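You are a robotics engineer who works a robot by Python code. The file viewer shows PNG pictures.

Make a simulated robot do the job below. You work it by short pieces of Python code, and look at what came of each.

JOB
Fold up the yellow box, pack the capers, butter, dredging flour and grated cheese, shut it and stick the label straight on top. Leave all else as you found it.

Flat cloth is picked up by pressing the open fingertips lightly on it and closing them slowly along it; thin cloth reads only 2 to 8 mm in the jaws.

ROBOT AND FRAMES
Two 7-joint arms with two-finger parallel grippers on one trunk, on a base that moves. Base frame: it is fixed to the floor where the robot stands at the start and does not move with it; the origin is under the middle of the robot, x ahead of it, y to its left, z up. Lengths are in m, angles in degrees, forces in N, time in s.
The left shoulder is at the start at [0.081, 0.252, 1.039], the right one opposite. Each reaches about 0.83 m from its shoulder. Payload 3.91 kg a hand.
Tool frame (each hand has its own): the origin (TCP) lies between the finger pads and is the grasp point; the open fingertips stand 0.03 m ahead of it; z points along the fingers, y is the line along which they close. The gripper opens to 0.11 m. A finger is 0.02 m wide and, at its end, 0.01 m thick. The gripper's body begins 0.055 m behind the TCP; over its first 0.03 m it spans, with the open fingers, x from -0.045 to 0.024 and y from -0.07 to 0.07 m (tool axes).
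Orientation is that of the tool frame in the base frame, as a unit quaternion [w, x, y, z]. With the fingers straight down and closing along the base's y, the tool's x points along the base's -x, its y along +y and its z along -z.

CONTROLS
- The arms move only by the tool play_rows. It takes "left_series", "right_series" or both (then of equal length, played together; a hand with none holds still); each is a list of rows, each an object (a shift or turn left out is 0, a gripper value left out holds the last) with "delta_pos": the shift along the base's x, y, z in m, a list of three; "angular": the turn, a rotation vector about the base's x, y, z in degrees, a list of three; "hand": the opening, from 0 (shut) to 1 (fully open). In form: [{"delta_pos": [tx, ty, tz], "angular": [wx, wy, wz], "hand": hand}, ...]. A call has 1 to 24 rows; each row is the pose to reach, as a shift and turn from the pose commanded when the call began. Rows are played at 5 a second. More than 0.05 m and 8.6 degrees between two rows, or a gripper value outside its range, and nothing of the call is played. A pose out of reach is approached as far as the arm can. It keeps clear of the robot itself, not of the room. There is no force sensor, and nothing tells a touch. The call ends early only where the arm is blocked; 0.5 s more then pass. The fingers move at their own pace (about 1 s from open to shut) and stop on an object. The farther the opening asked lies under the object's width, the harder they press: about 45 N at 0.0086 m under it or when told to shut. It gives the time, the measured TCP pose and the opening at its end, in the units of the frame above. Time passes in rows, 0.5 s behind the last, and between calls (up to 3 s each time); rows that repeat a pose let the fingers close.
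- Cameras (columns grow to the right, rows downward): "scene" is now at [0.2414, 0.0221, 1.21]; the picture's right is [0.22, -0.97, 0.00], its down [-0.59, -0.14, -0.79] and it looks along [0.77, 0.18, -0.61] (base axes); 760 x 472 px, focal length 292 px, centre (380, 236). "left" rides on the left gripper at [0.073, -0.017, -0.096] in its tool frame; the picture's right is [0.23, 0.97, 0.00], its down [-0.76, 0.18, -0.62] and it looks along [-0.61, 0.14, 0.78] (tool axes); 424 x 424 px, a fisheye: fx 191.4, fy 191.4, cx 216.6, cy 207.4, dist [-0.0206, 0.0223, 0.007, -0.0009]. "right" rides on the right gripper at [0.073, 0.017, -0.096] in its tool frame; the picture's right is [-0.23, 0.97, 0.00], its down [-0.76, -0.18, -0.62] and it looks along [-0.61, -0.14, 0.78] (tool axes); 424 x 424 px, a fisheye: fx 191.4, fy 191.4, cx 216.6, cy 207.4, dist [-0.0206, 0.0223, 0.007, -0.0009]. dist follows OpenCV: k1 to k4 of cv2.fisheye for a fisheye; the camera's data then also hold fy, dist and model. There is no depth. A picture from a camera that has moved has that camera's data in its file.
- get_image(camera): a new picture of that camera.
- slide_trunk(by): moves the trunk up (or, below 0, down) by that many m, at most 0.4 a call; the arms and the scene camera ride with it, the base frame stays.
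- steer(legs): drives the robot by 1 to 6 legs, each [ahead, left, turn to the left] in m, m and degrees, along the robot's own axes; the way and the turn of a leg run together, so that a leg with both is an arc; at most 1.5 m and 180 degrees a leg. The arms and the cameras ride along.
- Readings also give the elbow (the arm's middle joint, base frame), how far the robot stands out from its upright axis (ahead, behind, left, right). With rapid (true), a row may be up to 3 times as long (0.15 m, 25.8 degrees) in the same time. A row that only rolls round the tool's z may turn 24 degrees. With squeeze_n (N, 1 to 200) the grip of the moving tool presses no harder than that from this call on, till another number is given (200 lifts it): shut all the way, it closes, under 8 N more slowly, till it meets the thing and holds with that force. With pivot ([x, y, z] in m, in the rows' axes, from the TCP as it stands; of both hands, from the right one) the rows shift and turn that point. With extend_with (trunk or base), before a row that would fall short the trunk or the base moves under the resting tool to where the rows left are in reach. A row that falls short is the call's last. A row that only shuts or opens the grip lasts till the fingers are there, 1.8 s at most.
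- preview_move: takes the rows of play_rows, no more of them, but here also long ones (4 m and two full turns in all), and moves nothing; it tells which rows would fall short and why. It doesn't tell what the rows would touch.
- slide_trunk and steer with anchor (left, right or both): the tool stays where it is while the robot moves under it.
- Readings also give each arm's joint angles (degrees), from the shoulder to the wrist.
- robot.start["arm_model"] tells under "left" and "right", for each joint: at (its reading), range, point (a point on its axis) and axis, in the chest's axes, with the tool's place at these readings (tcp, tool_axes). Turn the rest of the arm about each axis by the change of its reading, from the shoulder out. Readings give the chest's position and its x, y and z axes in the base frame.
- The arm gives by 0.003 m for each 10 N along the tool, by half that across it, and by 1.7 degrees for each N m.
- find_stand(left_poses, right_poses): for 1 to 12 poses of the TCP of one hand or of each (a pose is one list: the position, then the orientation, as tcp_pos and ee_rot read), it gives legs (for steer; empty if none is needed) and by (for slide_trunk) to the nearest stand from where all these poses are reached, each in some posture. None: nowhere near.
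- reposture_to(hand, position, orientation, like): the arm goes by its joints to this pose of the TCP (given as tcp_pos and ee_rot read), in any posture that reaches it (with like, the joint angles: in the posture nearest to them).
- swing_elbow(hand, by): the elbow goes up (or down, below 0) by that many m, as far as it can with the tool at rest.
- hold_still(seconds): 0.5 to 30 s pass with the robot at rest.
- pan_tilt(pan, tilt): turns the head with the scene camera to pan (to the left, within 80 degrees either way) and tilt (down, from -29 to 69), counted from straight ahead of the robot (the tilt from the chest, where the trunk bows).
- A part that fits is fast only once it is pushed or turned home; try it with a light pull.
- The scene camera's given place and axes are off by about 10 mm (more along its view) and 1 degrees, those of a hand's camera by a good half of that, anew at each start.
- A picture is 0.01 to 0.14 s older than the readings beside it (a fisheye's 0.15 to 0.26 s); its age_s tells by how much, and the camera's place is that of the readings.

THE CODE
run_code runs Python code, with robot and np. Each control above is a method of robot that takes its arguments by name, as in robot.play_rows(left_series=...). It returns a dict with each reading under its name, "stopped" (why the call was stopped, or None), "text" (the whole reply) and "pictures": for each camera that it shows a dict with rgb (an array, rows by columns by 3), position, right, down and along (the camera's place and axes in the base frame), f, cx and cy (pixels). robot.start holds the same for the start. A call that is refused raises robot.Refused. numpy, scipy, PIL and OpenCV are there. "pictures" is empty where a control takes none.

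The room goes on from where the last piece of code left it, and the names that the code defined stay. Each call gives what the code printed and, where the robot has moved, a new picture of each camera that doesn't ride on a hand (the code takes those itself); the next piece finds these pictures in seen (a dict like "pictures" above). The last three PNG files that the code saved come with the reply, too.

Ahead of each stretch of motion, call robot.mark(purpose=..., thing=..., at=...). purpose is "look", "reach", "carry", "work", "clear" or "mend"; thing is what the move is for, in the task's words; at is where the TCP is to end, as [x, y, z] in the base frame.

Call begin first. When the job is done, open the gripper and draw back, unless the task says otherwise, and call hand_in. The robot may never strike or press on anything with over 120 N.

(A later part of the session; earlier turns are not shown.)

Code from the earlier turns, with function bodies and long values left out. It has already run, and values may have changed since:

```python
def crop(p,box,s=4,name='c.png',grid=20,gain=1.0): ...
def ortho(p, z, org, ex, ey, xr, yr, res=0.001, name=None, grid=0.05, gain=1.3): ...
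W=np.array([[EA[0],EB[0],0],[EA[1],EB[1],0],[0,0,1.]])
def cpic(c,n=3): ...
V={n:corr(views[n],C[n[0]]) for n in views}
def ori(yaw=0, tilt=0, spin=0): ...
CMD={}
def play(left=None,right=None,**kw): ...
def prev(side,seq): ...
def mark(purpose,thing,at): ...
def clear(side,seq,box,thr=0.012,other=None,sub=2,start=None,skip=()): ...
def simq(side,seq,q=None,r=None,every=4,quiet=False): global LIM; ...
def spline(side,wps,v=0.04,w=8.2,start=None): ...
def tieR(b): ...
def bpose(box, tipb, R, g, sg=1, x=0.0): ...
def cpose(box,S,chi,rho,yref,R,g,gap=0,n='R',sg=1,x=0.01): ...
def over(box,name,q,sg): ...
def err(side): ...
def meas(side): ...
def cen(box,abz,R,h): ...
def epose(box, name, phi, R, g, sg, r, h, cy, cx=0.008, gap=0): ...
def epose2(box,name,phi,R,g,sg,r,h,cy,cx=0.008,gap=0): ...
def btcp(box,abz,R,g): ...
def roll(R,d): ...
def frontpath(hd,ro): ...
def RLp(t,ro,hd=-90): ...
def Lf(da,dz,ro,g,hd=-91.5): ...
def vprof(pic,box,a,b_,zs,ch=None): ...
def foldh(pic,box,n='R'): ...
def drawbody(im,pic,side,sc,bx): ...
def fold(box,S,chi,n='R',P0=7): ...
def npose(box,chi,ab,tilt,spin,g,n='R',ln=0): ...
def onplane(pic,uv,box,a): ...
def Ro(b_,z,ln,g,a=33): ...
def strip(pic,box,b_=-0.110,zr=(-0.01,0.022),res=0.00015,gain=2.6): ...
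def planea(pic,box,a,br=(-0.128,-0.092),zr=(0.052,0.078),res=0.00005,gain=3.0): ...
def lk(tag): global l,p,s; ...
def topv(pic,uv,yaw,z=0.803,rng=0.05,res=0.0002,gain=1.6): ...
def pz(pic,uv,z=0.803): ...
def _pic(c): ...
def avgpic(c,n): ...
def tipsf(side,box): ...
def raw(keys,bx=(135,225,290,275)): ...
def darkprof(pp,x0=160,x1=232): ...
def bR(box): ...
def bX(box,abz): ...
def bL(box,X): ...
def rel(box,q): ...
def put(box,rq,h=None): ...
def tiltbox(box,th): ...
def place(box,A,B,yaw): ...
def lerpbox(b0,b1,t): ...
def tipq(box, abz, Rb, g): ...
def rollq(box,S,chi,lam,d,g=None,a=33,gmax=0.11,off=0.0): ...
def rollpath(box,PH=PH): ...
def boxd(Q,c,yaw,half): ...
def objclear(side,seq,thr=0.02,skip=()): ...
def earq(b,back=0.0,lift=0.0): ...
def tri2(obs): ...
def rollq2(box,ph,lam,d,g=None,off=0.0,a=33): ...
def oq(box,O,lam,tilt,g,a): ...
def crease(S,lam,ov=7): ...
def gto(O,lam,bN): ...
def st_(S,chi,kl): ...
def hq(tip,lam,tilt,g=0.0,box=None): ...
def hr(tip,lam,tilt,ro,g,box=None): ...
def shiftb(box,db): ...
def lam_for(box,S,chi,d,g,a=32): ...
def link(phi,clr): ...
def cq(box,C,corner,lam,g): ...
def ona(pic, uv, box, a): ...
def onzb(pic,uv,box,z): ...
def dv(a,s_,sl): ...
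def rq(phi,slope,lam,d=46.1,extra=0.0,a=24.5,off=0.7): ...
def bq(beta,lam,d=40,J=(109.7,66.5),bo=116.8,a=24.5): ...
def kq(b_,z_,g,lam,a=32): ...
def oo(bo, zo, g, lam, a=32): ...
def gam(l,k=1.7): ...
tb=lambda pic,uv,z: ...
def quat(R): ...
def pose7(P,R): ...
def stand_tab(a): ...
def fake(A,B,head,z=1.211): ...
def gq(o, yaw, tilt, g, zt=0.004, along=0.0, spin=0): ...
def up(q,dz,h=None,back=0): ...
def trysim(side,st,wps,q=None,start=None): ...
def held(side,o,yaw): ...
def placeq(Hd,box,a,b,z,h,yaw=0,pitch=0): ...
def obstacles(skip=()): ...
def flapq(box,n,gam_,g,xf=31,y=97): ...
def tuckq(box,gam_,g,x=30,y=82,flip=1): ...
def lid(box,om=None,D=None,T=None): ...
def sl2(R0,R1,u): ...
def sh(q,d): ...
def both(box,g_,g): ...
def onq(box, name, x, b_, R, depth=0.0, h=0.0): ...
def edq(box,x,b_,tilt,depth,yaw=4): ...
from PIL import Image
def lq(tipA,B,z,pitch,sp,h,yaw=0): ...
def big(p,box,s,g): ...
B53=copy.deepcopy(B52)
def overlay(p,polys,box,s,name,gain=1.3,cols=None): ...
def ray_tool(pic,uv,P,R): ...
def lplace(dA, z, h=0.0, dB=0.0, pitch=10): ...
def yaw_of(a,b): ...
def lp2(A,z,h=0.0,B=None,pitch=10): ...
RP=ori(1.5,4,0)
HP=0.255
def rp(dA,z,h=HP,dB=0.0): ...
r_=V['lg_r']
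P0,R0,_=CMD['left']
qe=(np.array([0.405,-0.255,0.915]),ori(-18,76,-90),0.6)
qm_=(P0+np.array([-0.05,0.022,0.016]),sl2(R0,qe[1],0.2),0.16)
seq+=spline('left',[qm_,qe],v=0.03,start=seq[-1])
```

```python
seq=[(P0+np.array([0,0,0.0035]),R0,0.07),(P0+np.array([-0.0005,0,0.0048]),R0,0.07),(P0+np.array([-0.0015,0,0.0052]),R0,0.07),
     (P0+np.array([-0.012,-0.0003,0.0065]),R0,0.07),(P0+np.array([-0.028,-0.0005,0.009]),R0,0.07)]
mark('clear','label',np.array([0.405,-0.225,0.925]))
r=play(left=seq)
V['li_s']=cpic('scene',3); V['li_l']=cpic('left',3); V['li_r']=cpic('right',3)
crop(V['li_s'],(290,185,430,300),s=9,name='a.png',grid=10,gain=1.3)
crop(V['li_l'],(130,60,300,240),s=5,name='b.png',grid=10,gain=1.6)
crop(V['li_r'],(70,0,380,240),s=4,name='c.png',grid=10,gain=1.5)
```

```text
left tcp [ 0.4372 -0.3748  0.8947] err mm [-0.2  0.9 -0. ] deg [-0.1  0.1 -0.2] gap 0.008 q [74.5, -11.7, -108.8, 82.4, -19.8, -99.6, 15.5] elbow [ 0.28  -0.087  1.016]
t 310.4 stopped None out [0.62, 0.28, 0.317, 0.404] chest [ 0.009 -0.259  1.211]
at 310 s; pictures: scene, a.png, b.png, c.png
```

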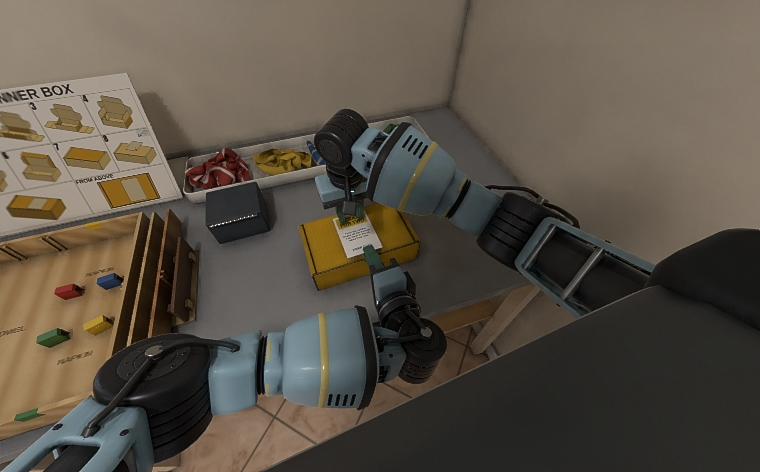

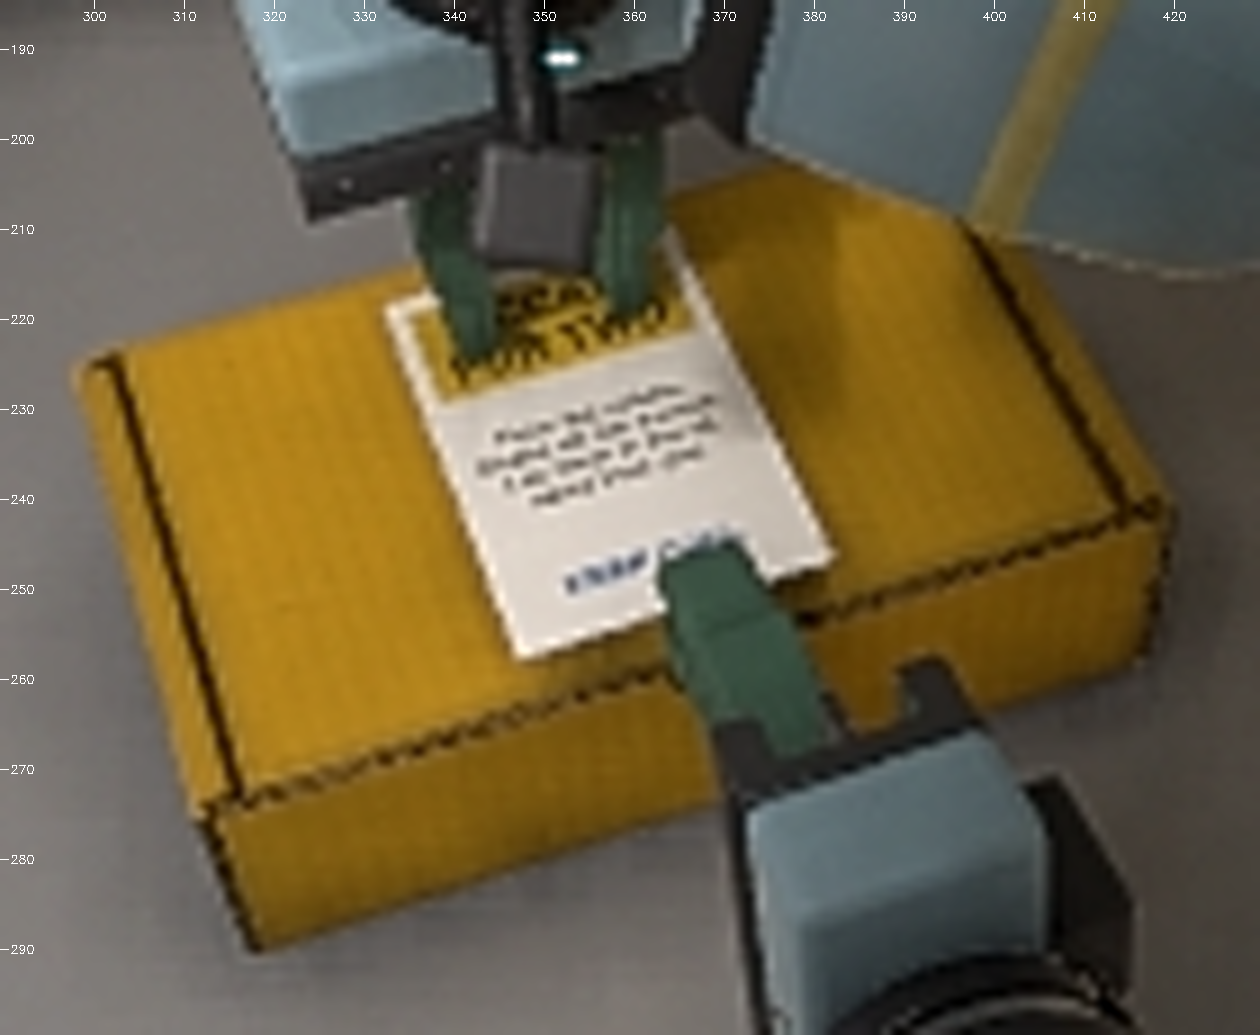

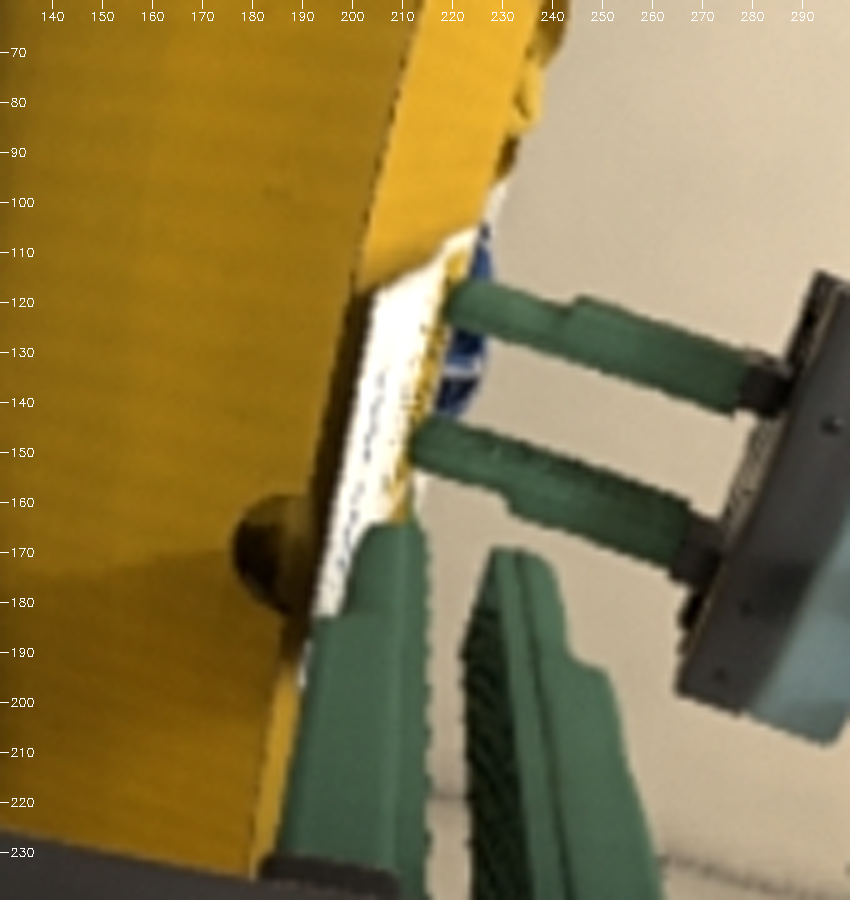

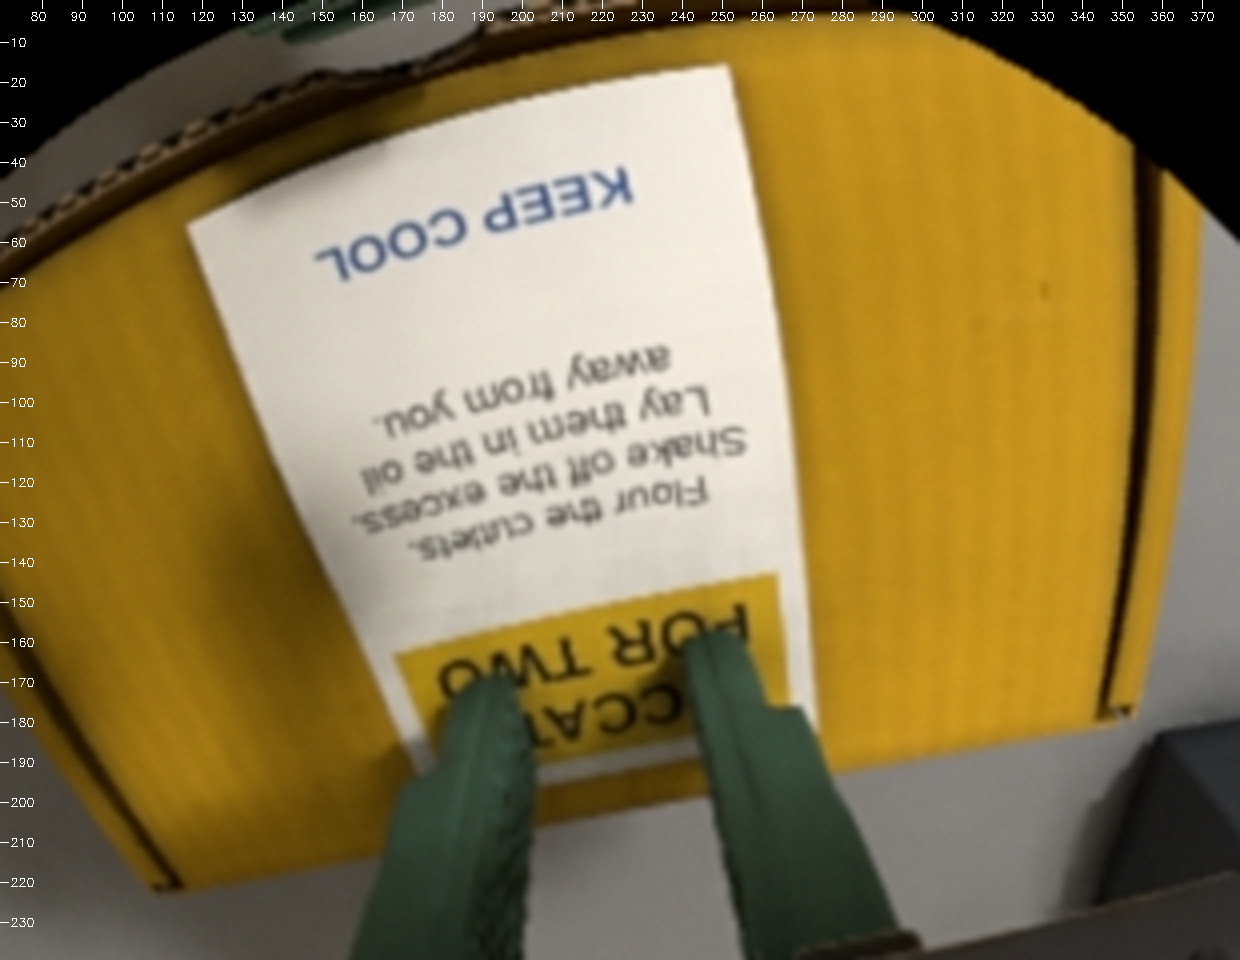

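```python
P1,R1,_=CMD['left']
qe=(np.array([0.405,-0.225,0.920]),ori(-18,76,-90),1.0)
qm_=(P1+np.array([-0.022,0.03,0.007]),sl2(R1,qe[1],0.2),0.15)
sL=spline('left',[qm_,qe],v=0.028)
sR=[rp(0.041,0.872),rp(0.034,0.881),rp(0.018,0.885),rp(0.005,0.882),rp(0.002,0.874),rp(0.002,0.868),rp(0.002,0.8645)]
n=max(len(sL),len(sR)); print(len(sL),len(sR))
sL+= [sL[-1]]*(n-len(sL)); sR=[sR[0]]*0+sR+[sR[-1]]*(n-len(sR))
for i in range(n):
    clear('left',[sL[i]],B53,thr=0.03,other=sR[i],start=sL[i],skip=('T','FL','FR','SL','PL','IL','DL','KL'))
objclear('left',sL,thr=0.03)
prev('left',sL)
```

```text
6 7
0 [ 0.419 -0.355  0.9  ] f-:F 19 f-:L 25
0 [ 0.413 -0.332  0.904] f-:F 25
0 [ 0.409 -0.308  0.909] f-:F 28
every row is in reach
at 310 s; pictures: scene
```

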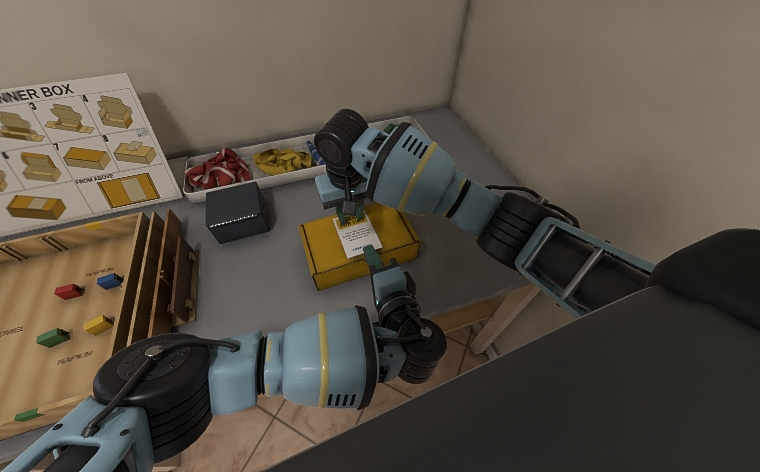

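```python
sR=[rp(0.041,0.872),rp(0.034,0.881,dB=-0.001),rp(0.018,0.885,dB=-0.002),rp(0.005,0.882,dB=-0.002),rp(0.002,0.874,dB=-0.002),rp(0.002,0.868,dB=-0.002),rp(0.002,0.8645,dB=-0.002)]
mark('work','label',sR[-1][0])
r=play(left=sL,right=sR)
V['lj_s']=cpic('scene',3); V['lj_l']=cpic('left',3); V['lj_r']=cpic('right',3)
crop(V['lj_s'],(290,185,430,300),s=9,name='a.png',grid=10,gain=1.3)
Image.fromarray(gam(V['lj_l'],1.3)['rgb']).resize((1060,1060),Image.LANCZOS).save('b.png')
crop(V['lj_r'],(70,0,380,260),s=4,name='c.png',grid=10,gain=1.5)
```

```text
left tcp [ 0.4025 -0.2258  0.9204] err mm [-2.5 -0.8  0.4] deg [ 0.2  0.1 -0.2] gap 0.1094 q [88.0, 21.7, -119.4, 123.3, -24.3, -87.4, 17.0] elbow [0.305 0.11  1.078]
right tcp [ 0.533  -0.3704  0.8973] err mm [0.1 4.3 2.9] deg [ 0.1 -0.7  0.1] gap 0.0282 q [69.7, 20.0, -50.3, 86.2, 46.4, -103.6, 47.5] elbow [ 0.308 -0.583  1.015]
t 312.7 stopped None out [0.581, 0.28, 0.422, 0.423] chest [ 0.01  -0.259  1.211]
at 313 s; pictures: scene, a.png, b.png, c.png
```

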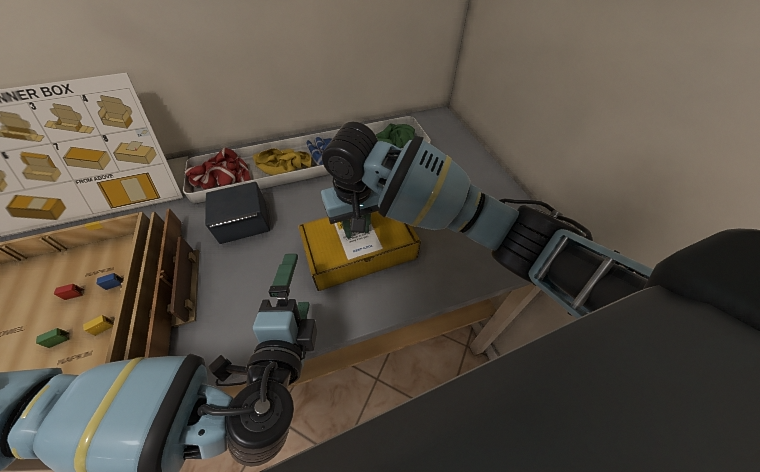

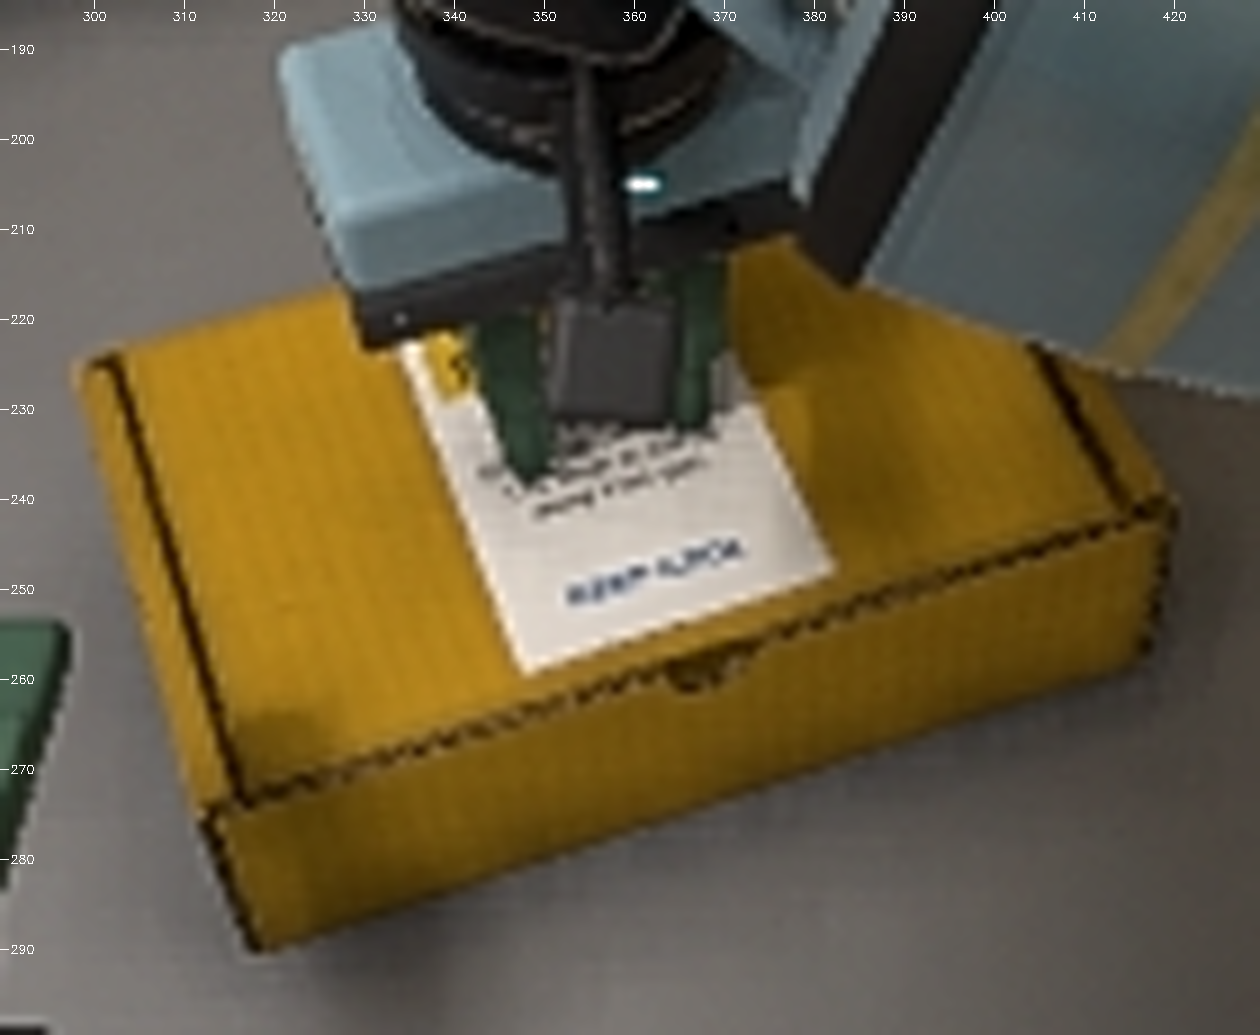

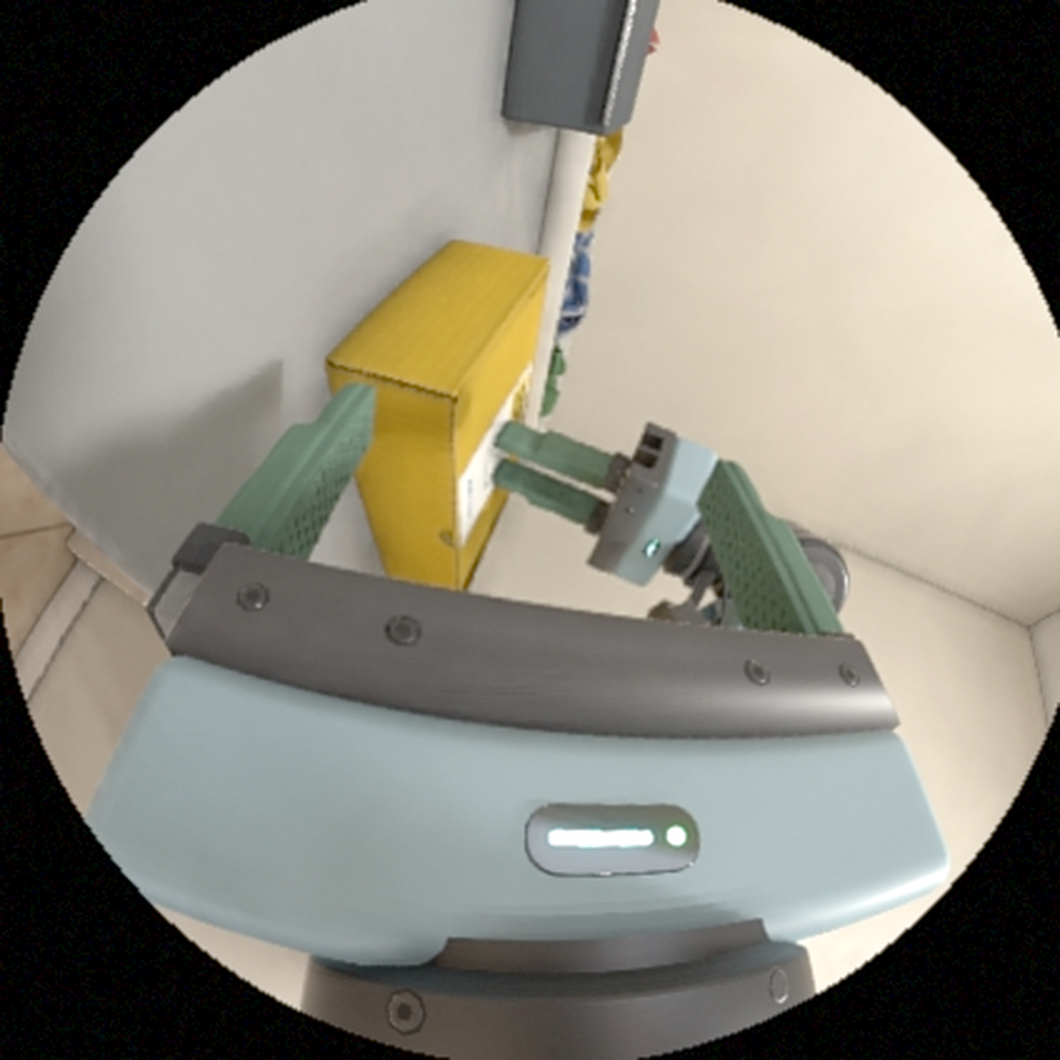

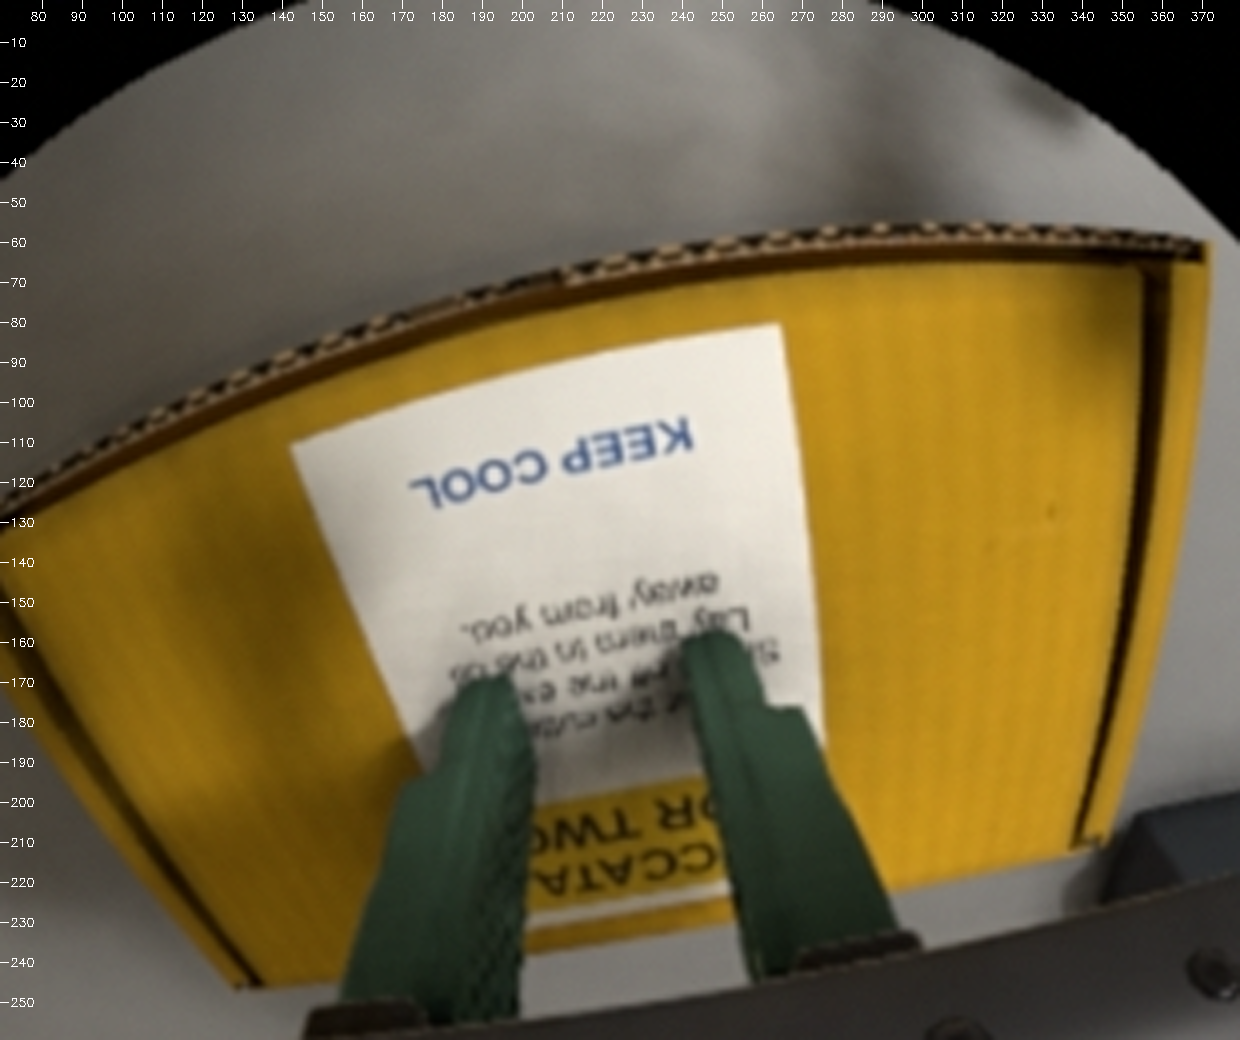

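```python
d=-0.003
sR=[rp(0.002,0.871,dB=d),rp(-0.005,0.879,dB=d),rp(-0.021,0.883,dB=d),rp(-0.035,0.879,dB=d),rp(-0.038,0.872,dB=d),rp(-0.038,0.8665,dB=d),rp(-0.038,0.863,dB=d)]
clear('right',sR[-1:],B53,thr=0.05,other=tuple(CMD['left']),start=sR[-2],skip=tuple(B53['ang'].keys()))
mark('work','label',sR[-1][0])
r=play(right=sR)
V['lk_s']=cpic('scene',3); V['lk_l']=cpic('left',3); V['lk_r']=cpic('right',3)
crop(V['lk_s'],(290,185,430,300),s=9,name='a.png',grid=10,gain=1.3)
crop(V['lk_l'],(120,85,270,245),s=6,name='b.png',grid=10,gain=1.5)
crop(V['lk_r'],(70,60,380,280),s=4,name='c.png',grid=10,gain=1.5)
```

```text
0 [ 0.493 -0.377  0.893] body:hand 47
right tcp [ 0.4933 -0.3727  0.8948] err mm [0.3 4.1 1.9] deg [-0.  -0.9  0.1] gap 0.0282 q [70.1, 26.1, -57.0, 96.4, 52.0, -102.1, 56.2] elbow [ 0.299 -0.618  1.021]
t 314.4 stopped None out [0.541, 0.28, 0.422, 0.453] chest [ 0.01  -0.259  1.211]
at 314 s; pictures: scene, a.png, b.png, c.png
```

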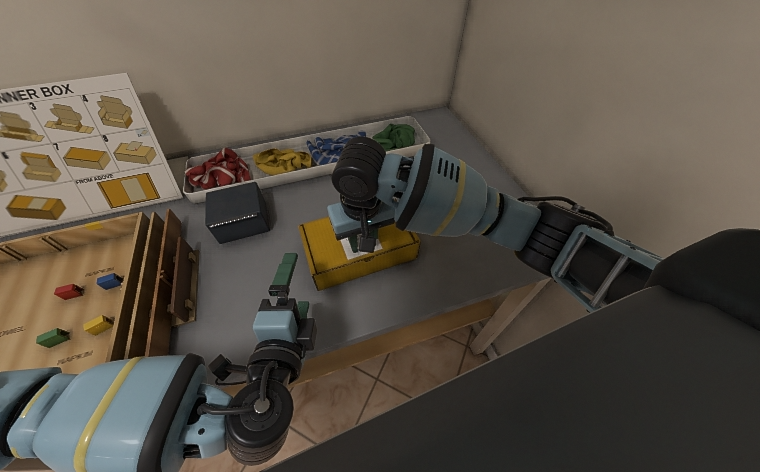

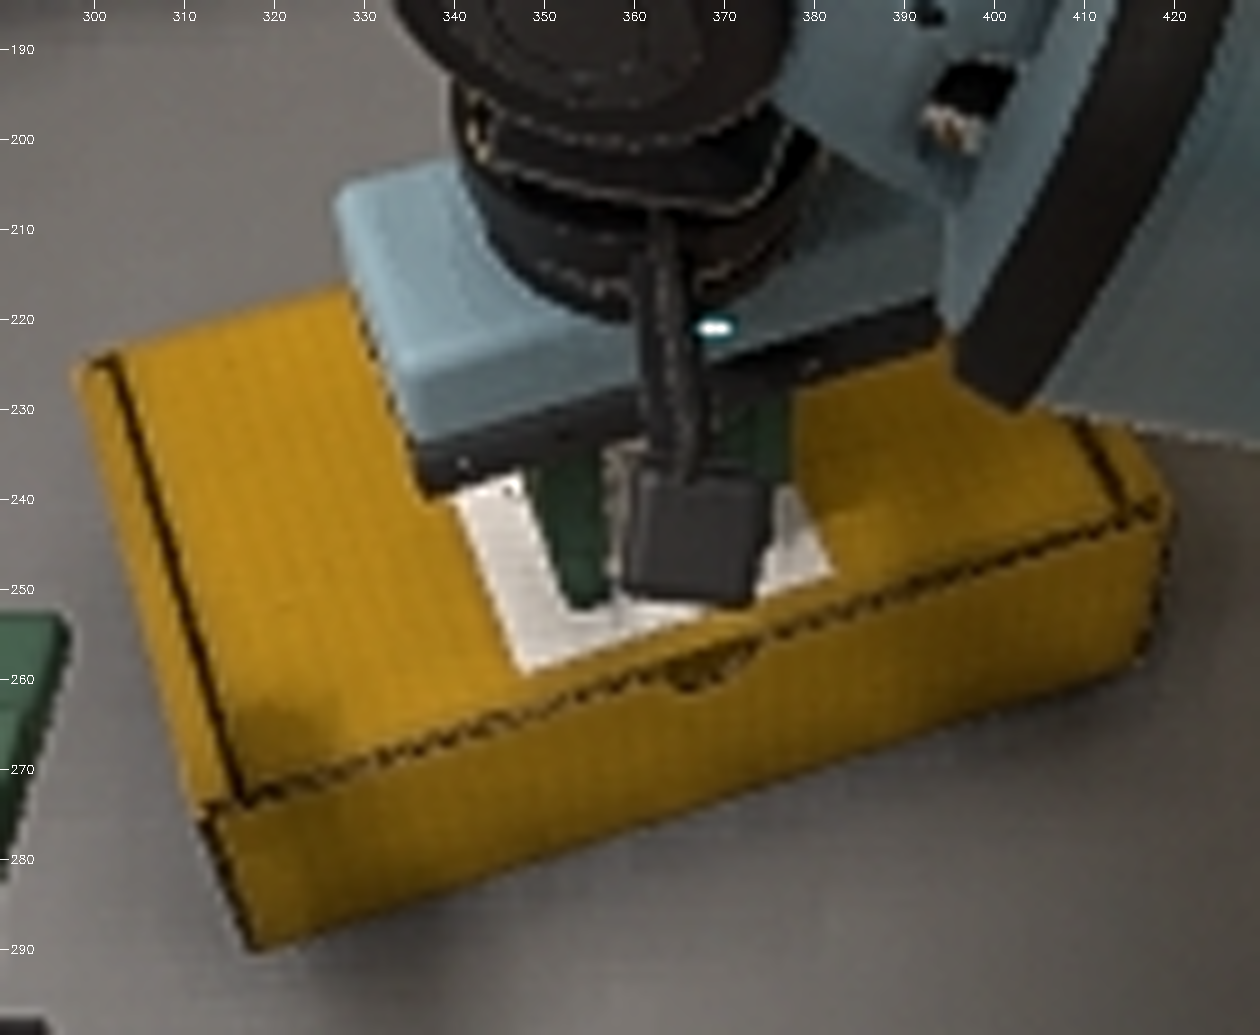

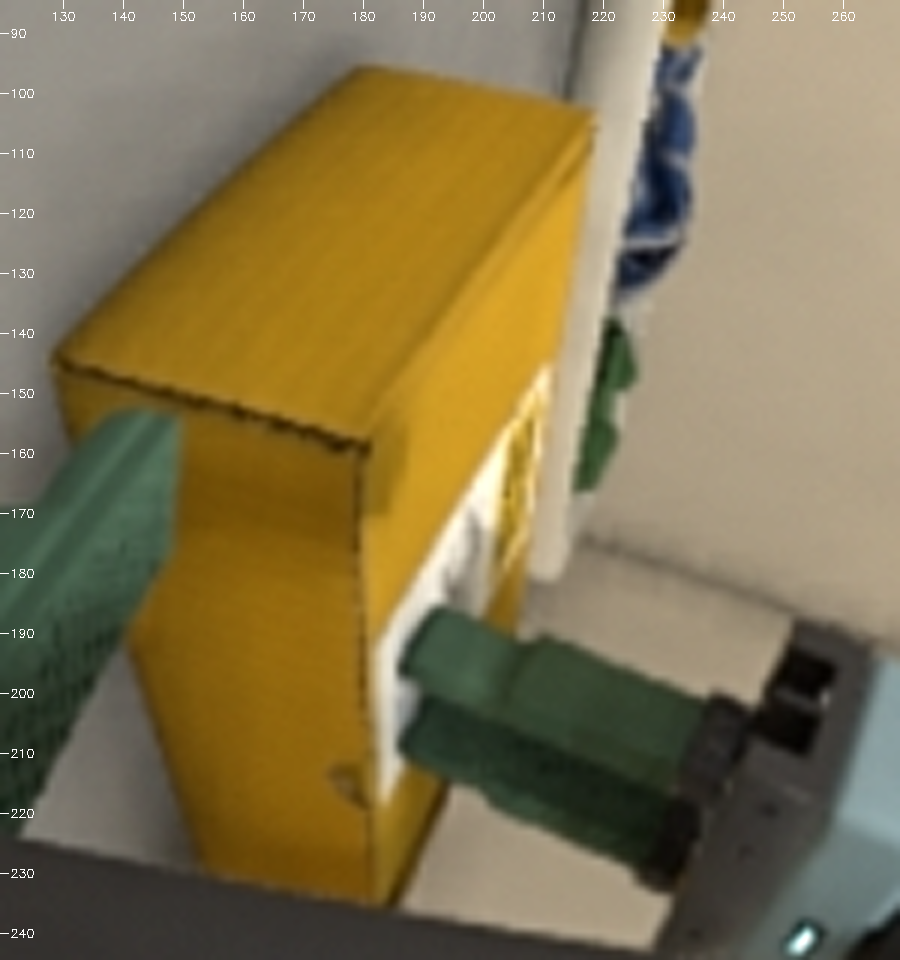

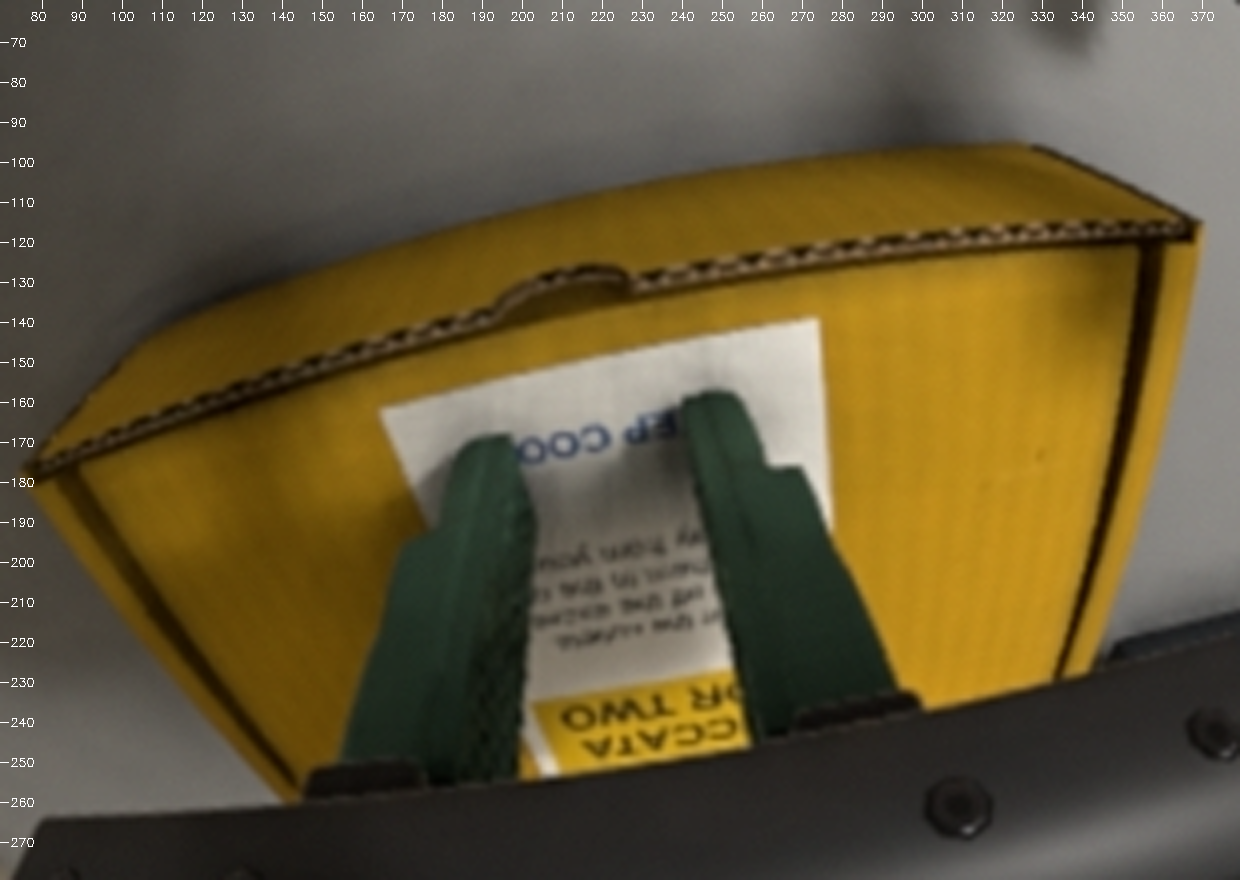

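```python
qRe=(np.array([0.50,-0.475,1.01]),ori(8,22,0),1.0)
s0=[rp(-0.038,0.8615,dB=d),rp(-0.038,0.8615,dB=d)]
up1=rp(-0.038,0.878,dB=d)
up2=(np.array([0.494,-0.39,0.945]),sl2(RP,qRe[1],0.2),0.45)
sR=[up1]+spline('right',[up2,qRe],v=0.035,start=up1)
print(len(sR))
clear('right',sR[1:],B53,thr=0.03,other=tuple(CMD['left']),start=up1)
simq('right',sR,every=1); prev('right',sR)
```

```text
6
0 [ 0.494 -0.386  0.937] f+:L 24 f+:T 28 f-:L 23 f-:T 28
0 [ 0.493 -0.377  0.908] [  71.   26.  -56.   97.   54. -104.   56.] elbow [ 0.3  -0.62  1.03] wrist [ 0.48 -0.38  1.1 ] 
1 [ 0.494 -0.386  0.937] [  73.   28.  -55.  101.   54. -106.   56.] elbow [ 0.3  -0.63  1.04] wrist [ 0.47 -0.39  1.13] 
2 [ 0.495 -0.4    0.959] [  73.   31.  -53.  105.   55. -106.   56.] elbow [ 0.3  -0.65  1.05] wrist [ 0.46 -0.4   1.15] 
3 [ 0.496 -0.419  0.98 ] [  74.   35.  -52.  110.   55. -105.   54.] elbow [ 0.3  -0.67  1.05] wrist [ 0.45 -0.42  1.16] 
4 [ 0.498 -0.445  0.997] [  73.   40.  -49.  113.   55. -103.   51.] elbow [ 0.28 -0.69  1.06] wrist [ 0.44 -0.45  1.18] 
5 [ 0.5   -0.475  1.01 ] [ 72.  45. -47. 116.  55. -99.  48.] elbow [ 0.27 -0.72  1.07] wrist [ 0.43 -0.48  1.19] 
elbow most right -0.72
every row is in reach
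at 314 s; pictures: scene
```

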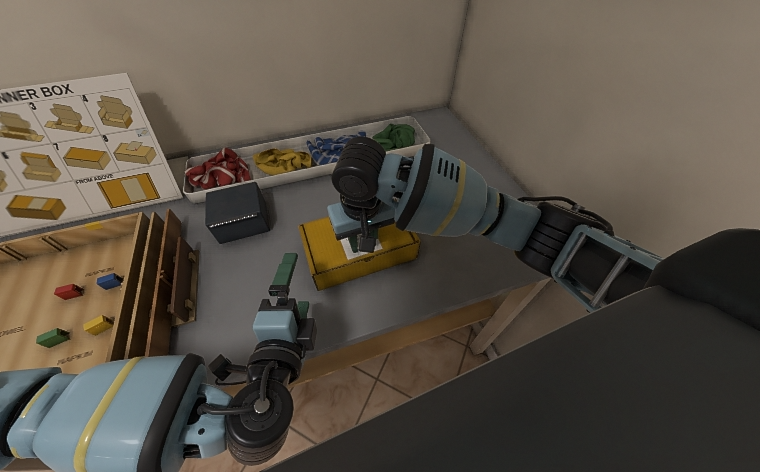

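```python
mark('work','label',s0[0][0])
r=play(right=s0[:1])
sR=[up1,(sR[1][0],sR[1][1],HP)]+sR[2:]
mark('clear','label',qRe[0])
r=play(right=sR)
V['ll_s']=cpic('scene',3); V['ll_l']=cpic('left',3); V['ll_r']=cpic('right',3)
crop(V['ll_s'],(290,185,430,300),s=9,name='a.png',grid=10,gain=1.3)
crop(V['ll_l'],(120,85,270,245),s=6,name='b.png',grid=10,gain=1.5)
o=ortho(V['ll_r'],0.8655,(0,0),W[:2,0],W[:2,1],(0.445,0.62),(-0.51,-0.24),res=0.00022,name='c.png',grid=0.02)
```

```text
right tcp [ 0.4933 -0.3727  0.8947] err mm [0.3 4.1 3.3] deg [-0.1 -0.8  0.1] gap 0.0282 q [70.1, 26.1, -57.0, 96.4, 52.1, -102.1, 56.2] elbow [ 0.299 -0.618  1.021]
t 314.7 stopped None out [0.541, 0.28, 0.422, 0.453] chest [ 0.01  -0.259  1.211]
right tcp [ 0.5026 -0.472   1.0095] err mm [ 2.6  3.  -0.5] deg [ 0.2 -0.7 -0.1] gap 0.1096 q [74.4, 46.9, -50.3, 116.7, 55.9, -96.8, 49.5] elbow [ 0.267 -0.725  1.082]
t 316.4 stopped None out [0.528, 0.28, 0.421, 0.557] chest [ 0.01  -0.259  1.211]
at 316 s; pictures: scene, a.png, b.png, c.png
```

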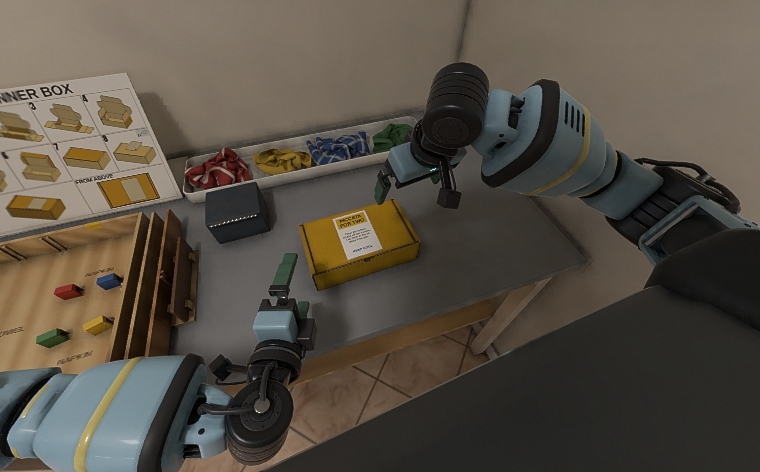

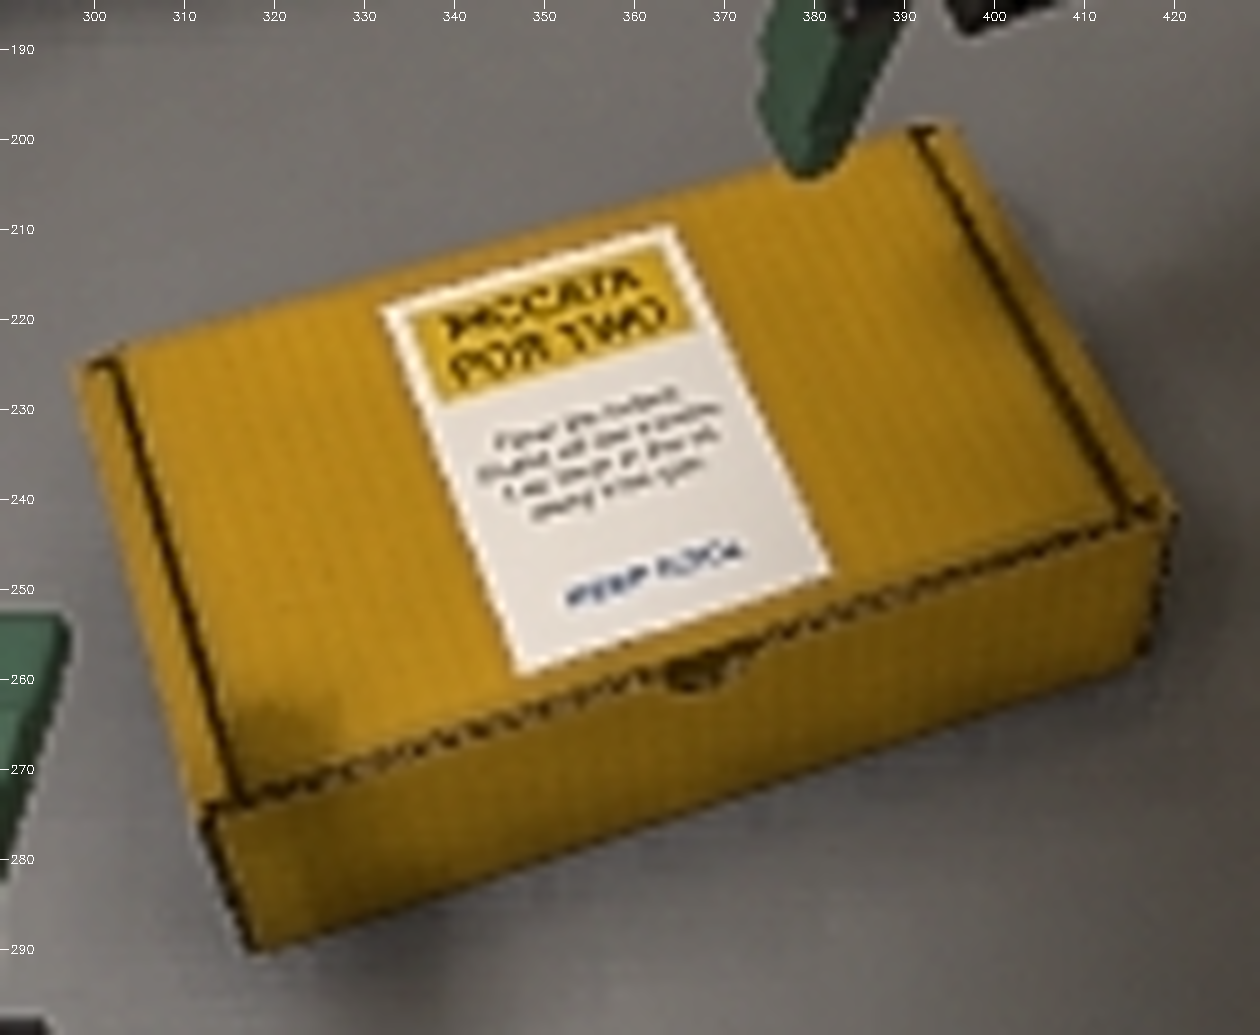

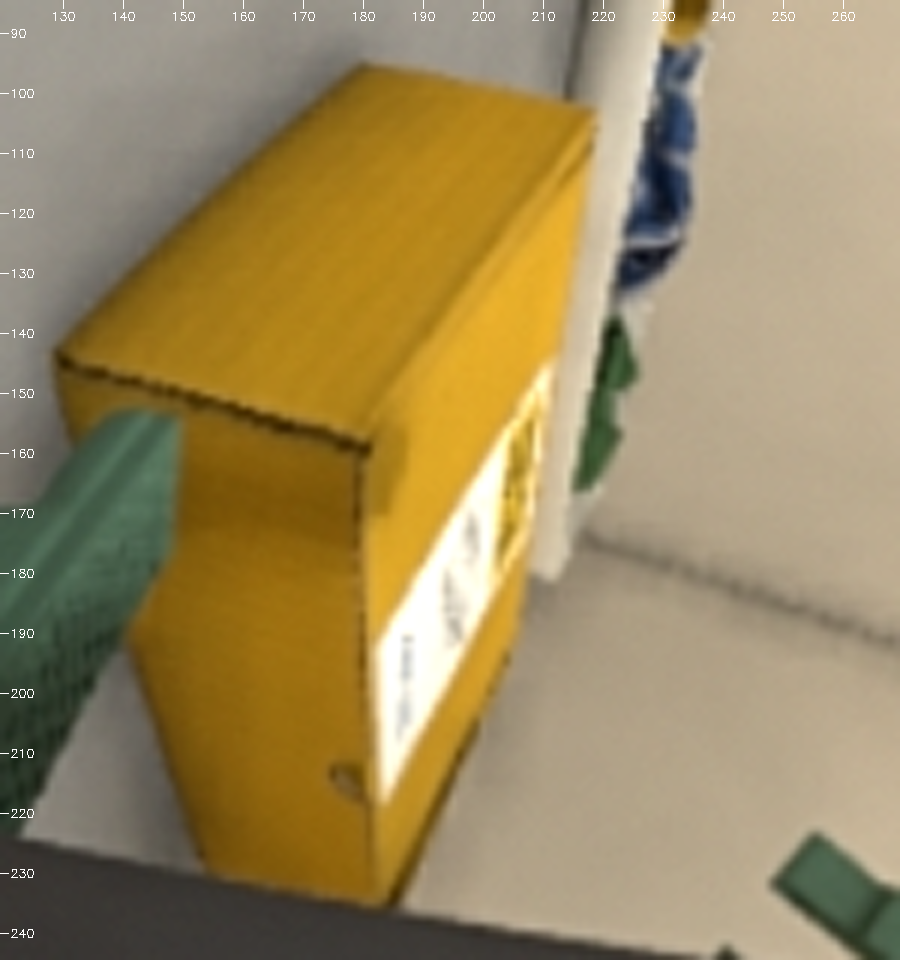

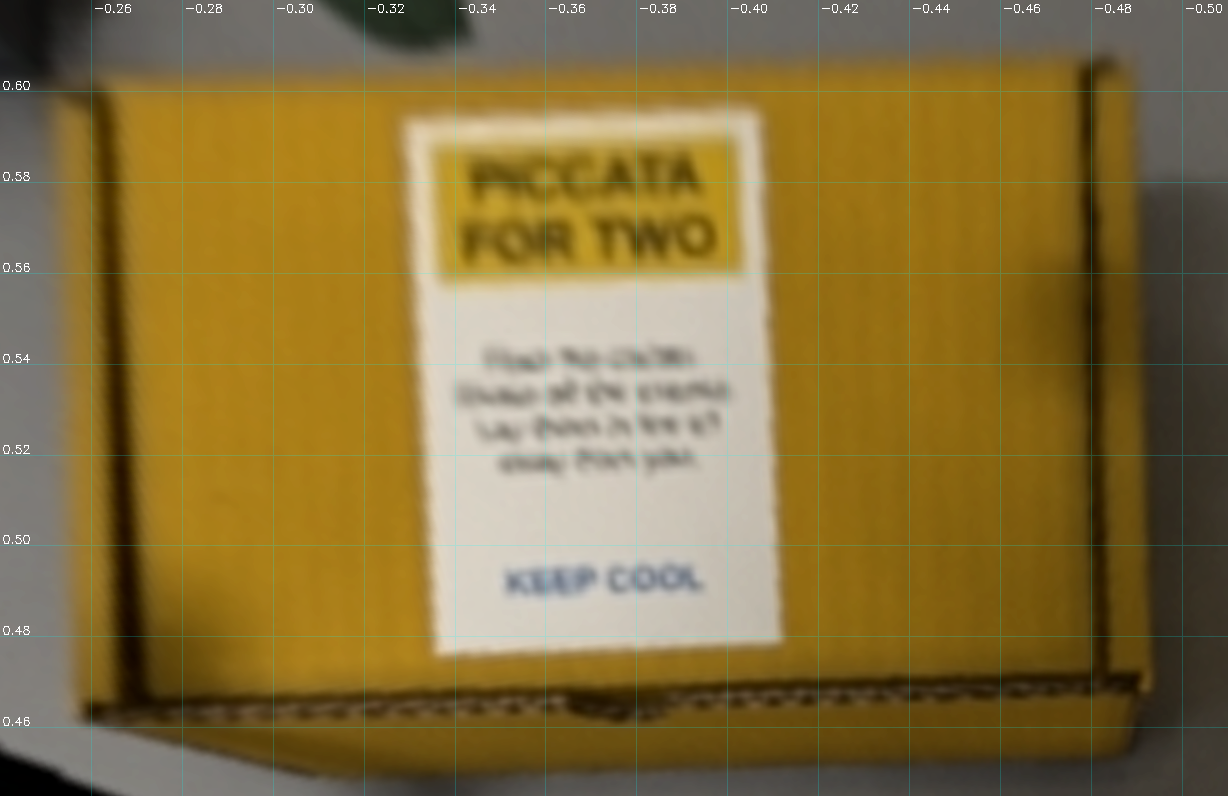

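```python
qLe=(np.array([0.395,-0.15,1.01]),ori(-20,66,-90),1.0)
sL=spline('left',[qLe],v=0.03)
clear('left',sL,B53,thr=0.03,other=tuple(CMD['right'])); objclear('left',sL,thr=0.04)
simq('left',sL,every=2); prev('left',sL)
```

```text
1 [ 0.4   -0.188  0.965] [  96.   31. -118.  134.  -15.  -84.   14.] elbow [0.3  0.16 1.12] wrist [ 0.23 -0.13  1.03] 
3 [ 0.395 -0.15   1.01 ] [ 105.   40. -115.  143.   -3.  -79.   10.] elbow [0.27 0.2  1.17] wrist [ 0.23 -0.09  1.09] 
every row is in reach
at 316 s; pictures: scene
```

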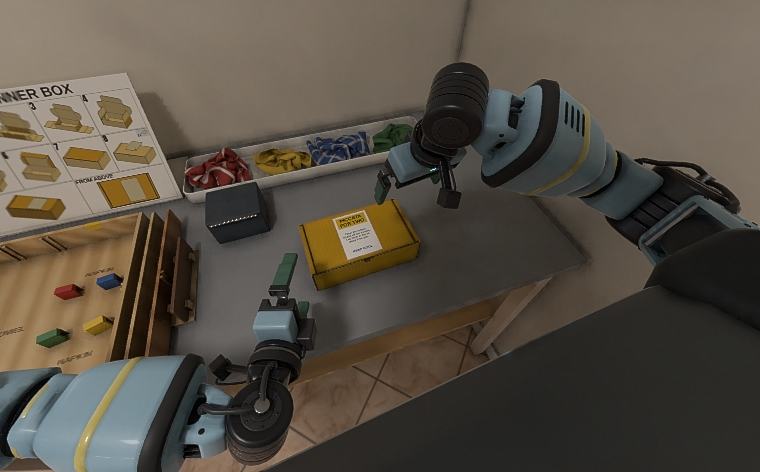

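```python
qLe=(np.array([0.42,-0.16,1.01]),ori(-20,62,-90),1.0)
sL=spline('left',[qLe],v=0.028)
simq('left',sL,every=2)
mark('clear','yellow box',qLe[0])
r=play(left=sL)
V['fin_s']=cpic('scene',3); V['fin_l']=cpic('left',3); V['fin_r']=cpic('right',3)
Image.fromarray(gam(V['fin_s'],1.2)['rgb']).resize((1520,944),Image.LANCZOS).save('a.png')
Image.fromarray(gam(V['s1'],1.2)['rgb']).resize((1520,944),Image.LANCZOS).save('b.png')
Image.fromarray(gam(V['fin_r'],1.3)['rgb']).resize((848,848),Image.LANCZOS).save('c.png')
```

```text
1 [ 0.411 -0.199  0.956] [  95.   29. -117.  131.  -14.  -83.   14.] elbow [0.3  0.15 1.12] wrist [ 0.24 -0.14  1.02] 
3 [ 0.417 -0.173  0.992] [ 103.   35. -114.  136.   -1.  -77.   10.] elbow [0.29 0.18 1.16] wrist [ 0.25 -0.12  1.07] 
4 [ 0.42 -0.16  1.01] [ 107.   38. -112.  138.    7.  -74.    8.] elbow [0.28 0.19 1.18] wrist [ 0.26 -0.1   1.1 ] 
left tcp [ 0.4197 -0.1586  1.0119] err mm [-0.3  1.4  1.9] deg [ 0.3 -0.1 -0.3] gap 0.1094 q [106.3, 38.5, -111.2, 138.4, 7.1, -74.4, 6.8] elbow [0.283 0.194 1.184]
t 317.9 stopped None out [0.527, 0.28, 0.51, 0.557] chest [ 0.01  -0.259  1.212]
at 318 s; pictures: scene, a.png, b.png, c.png
```

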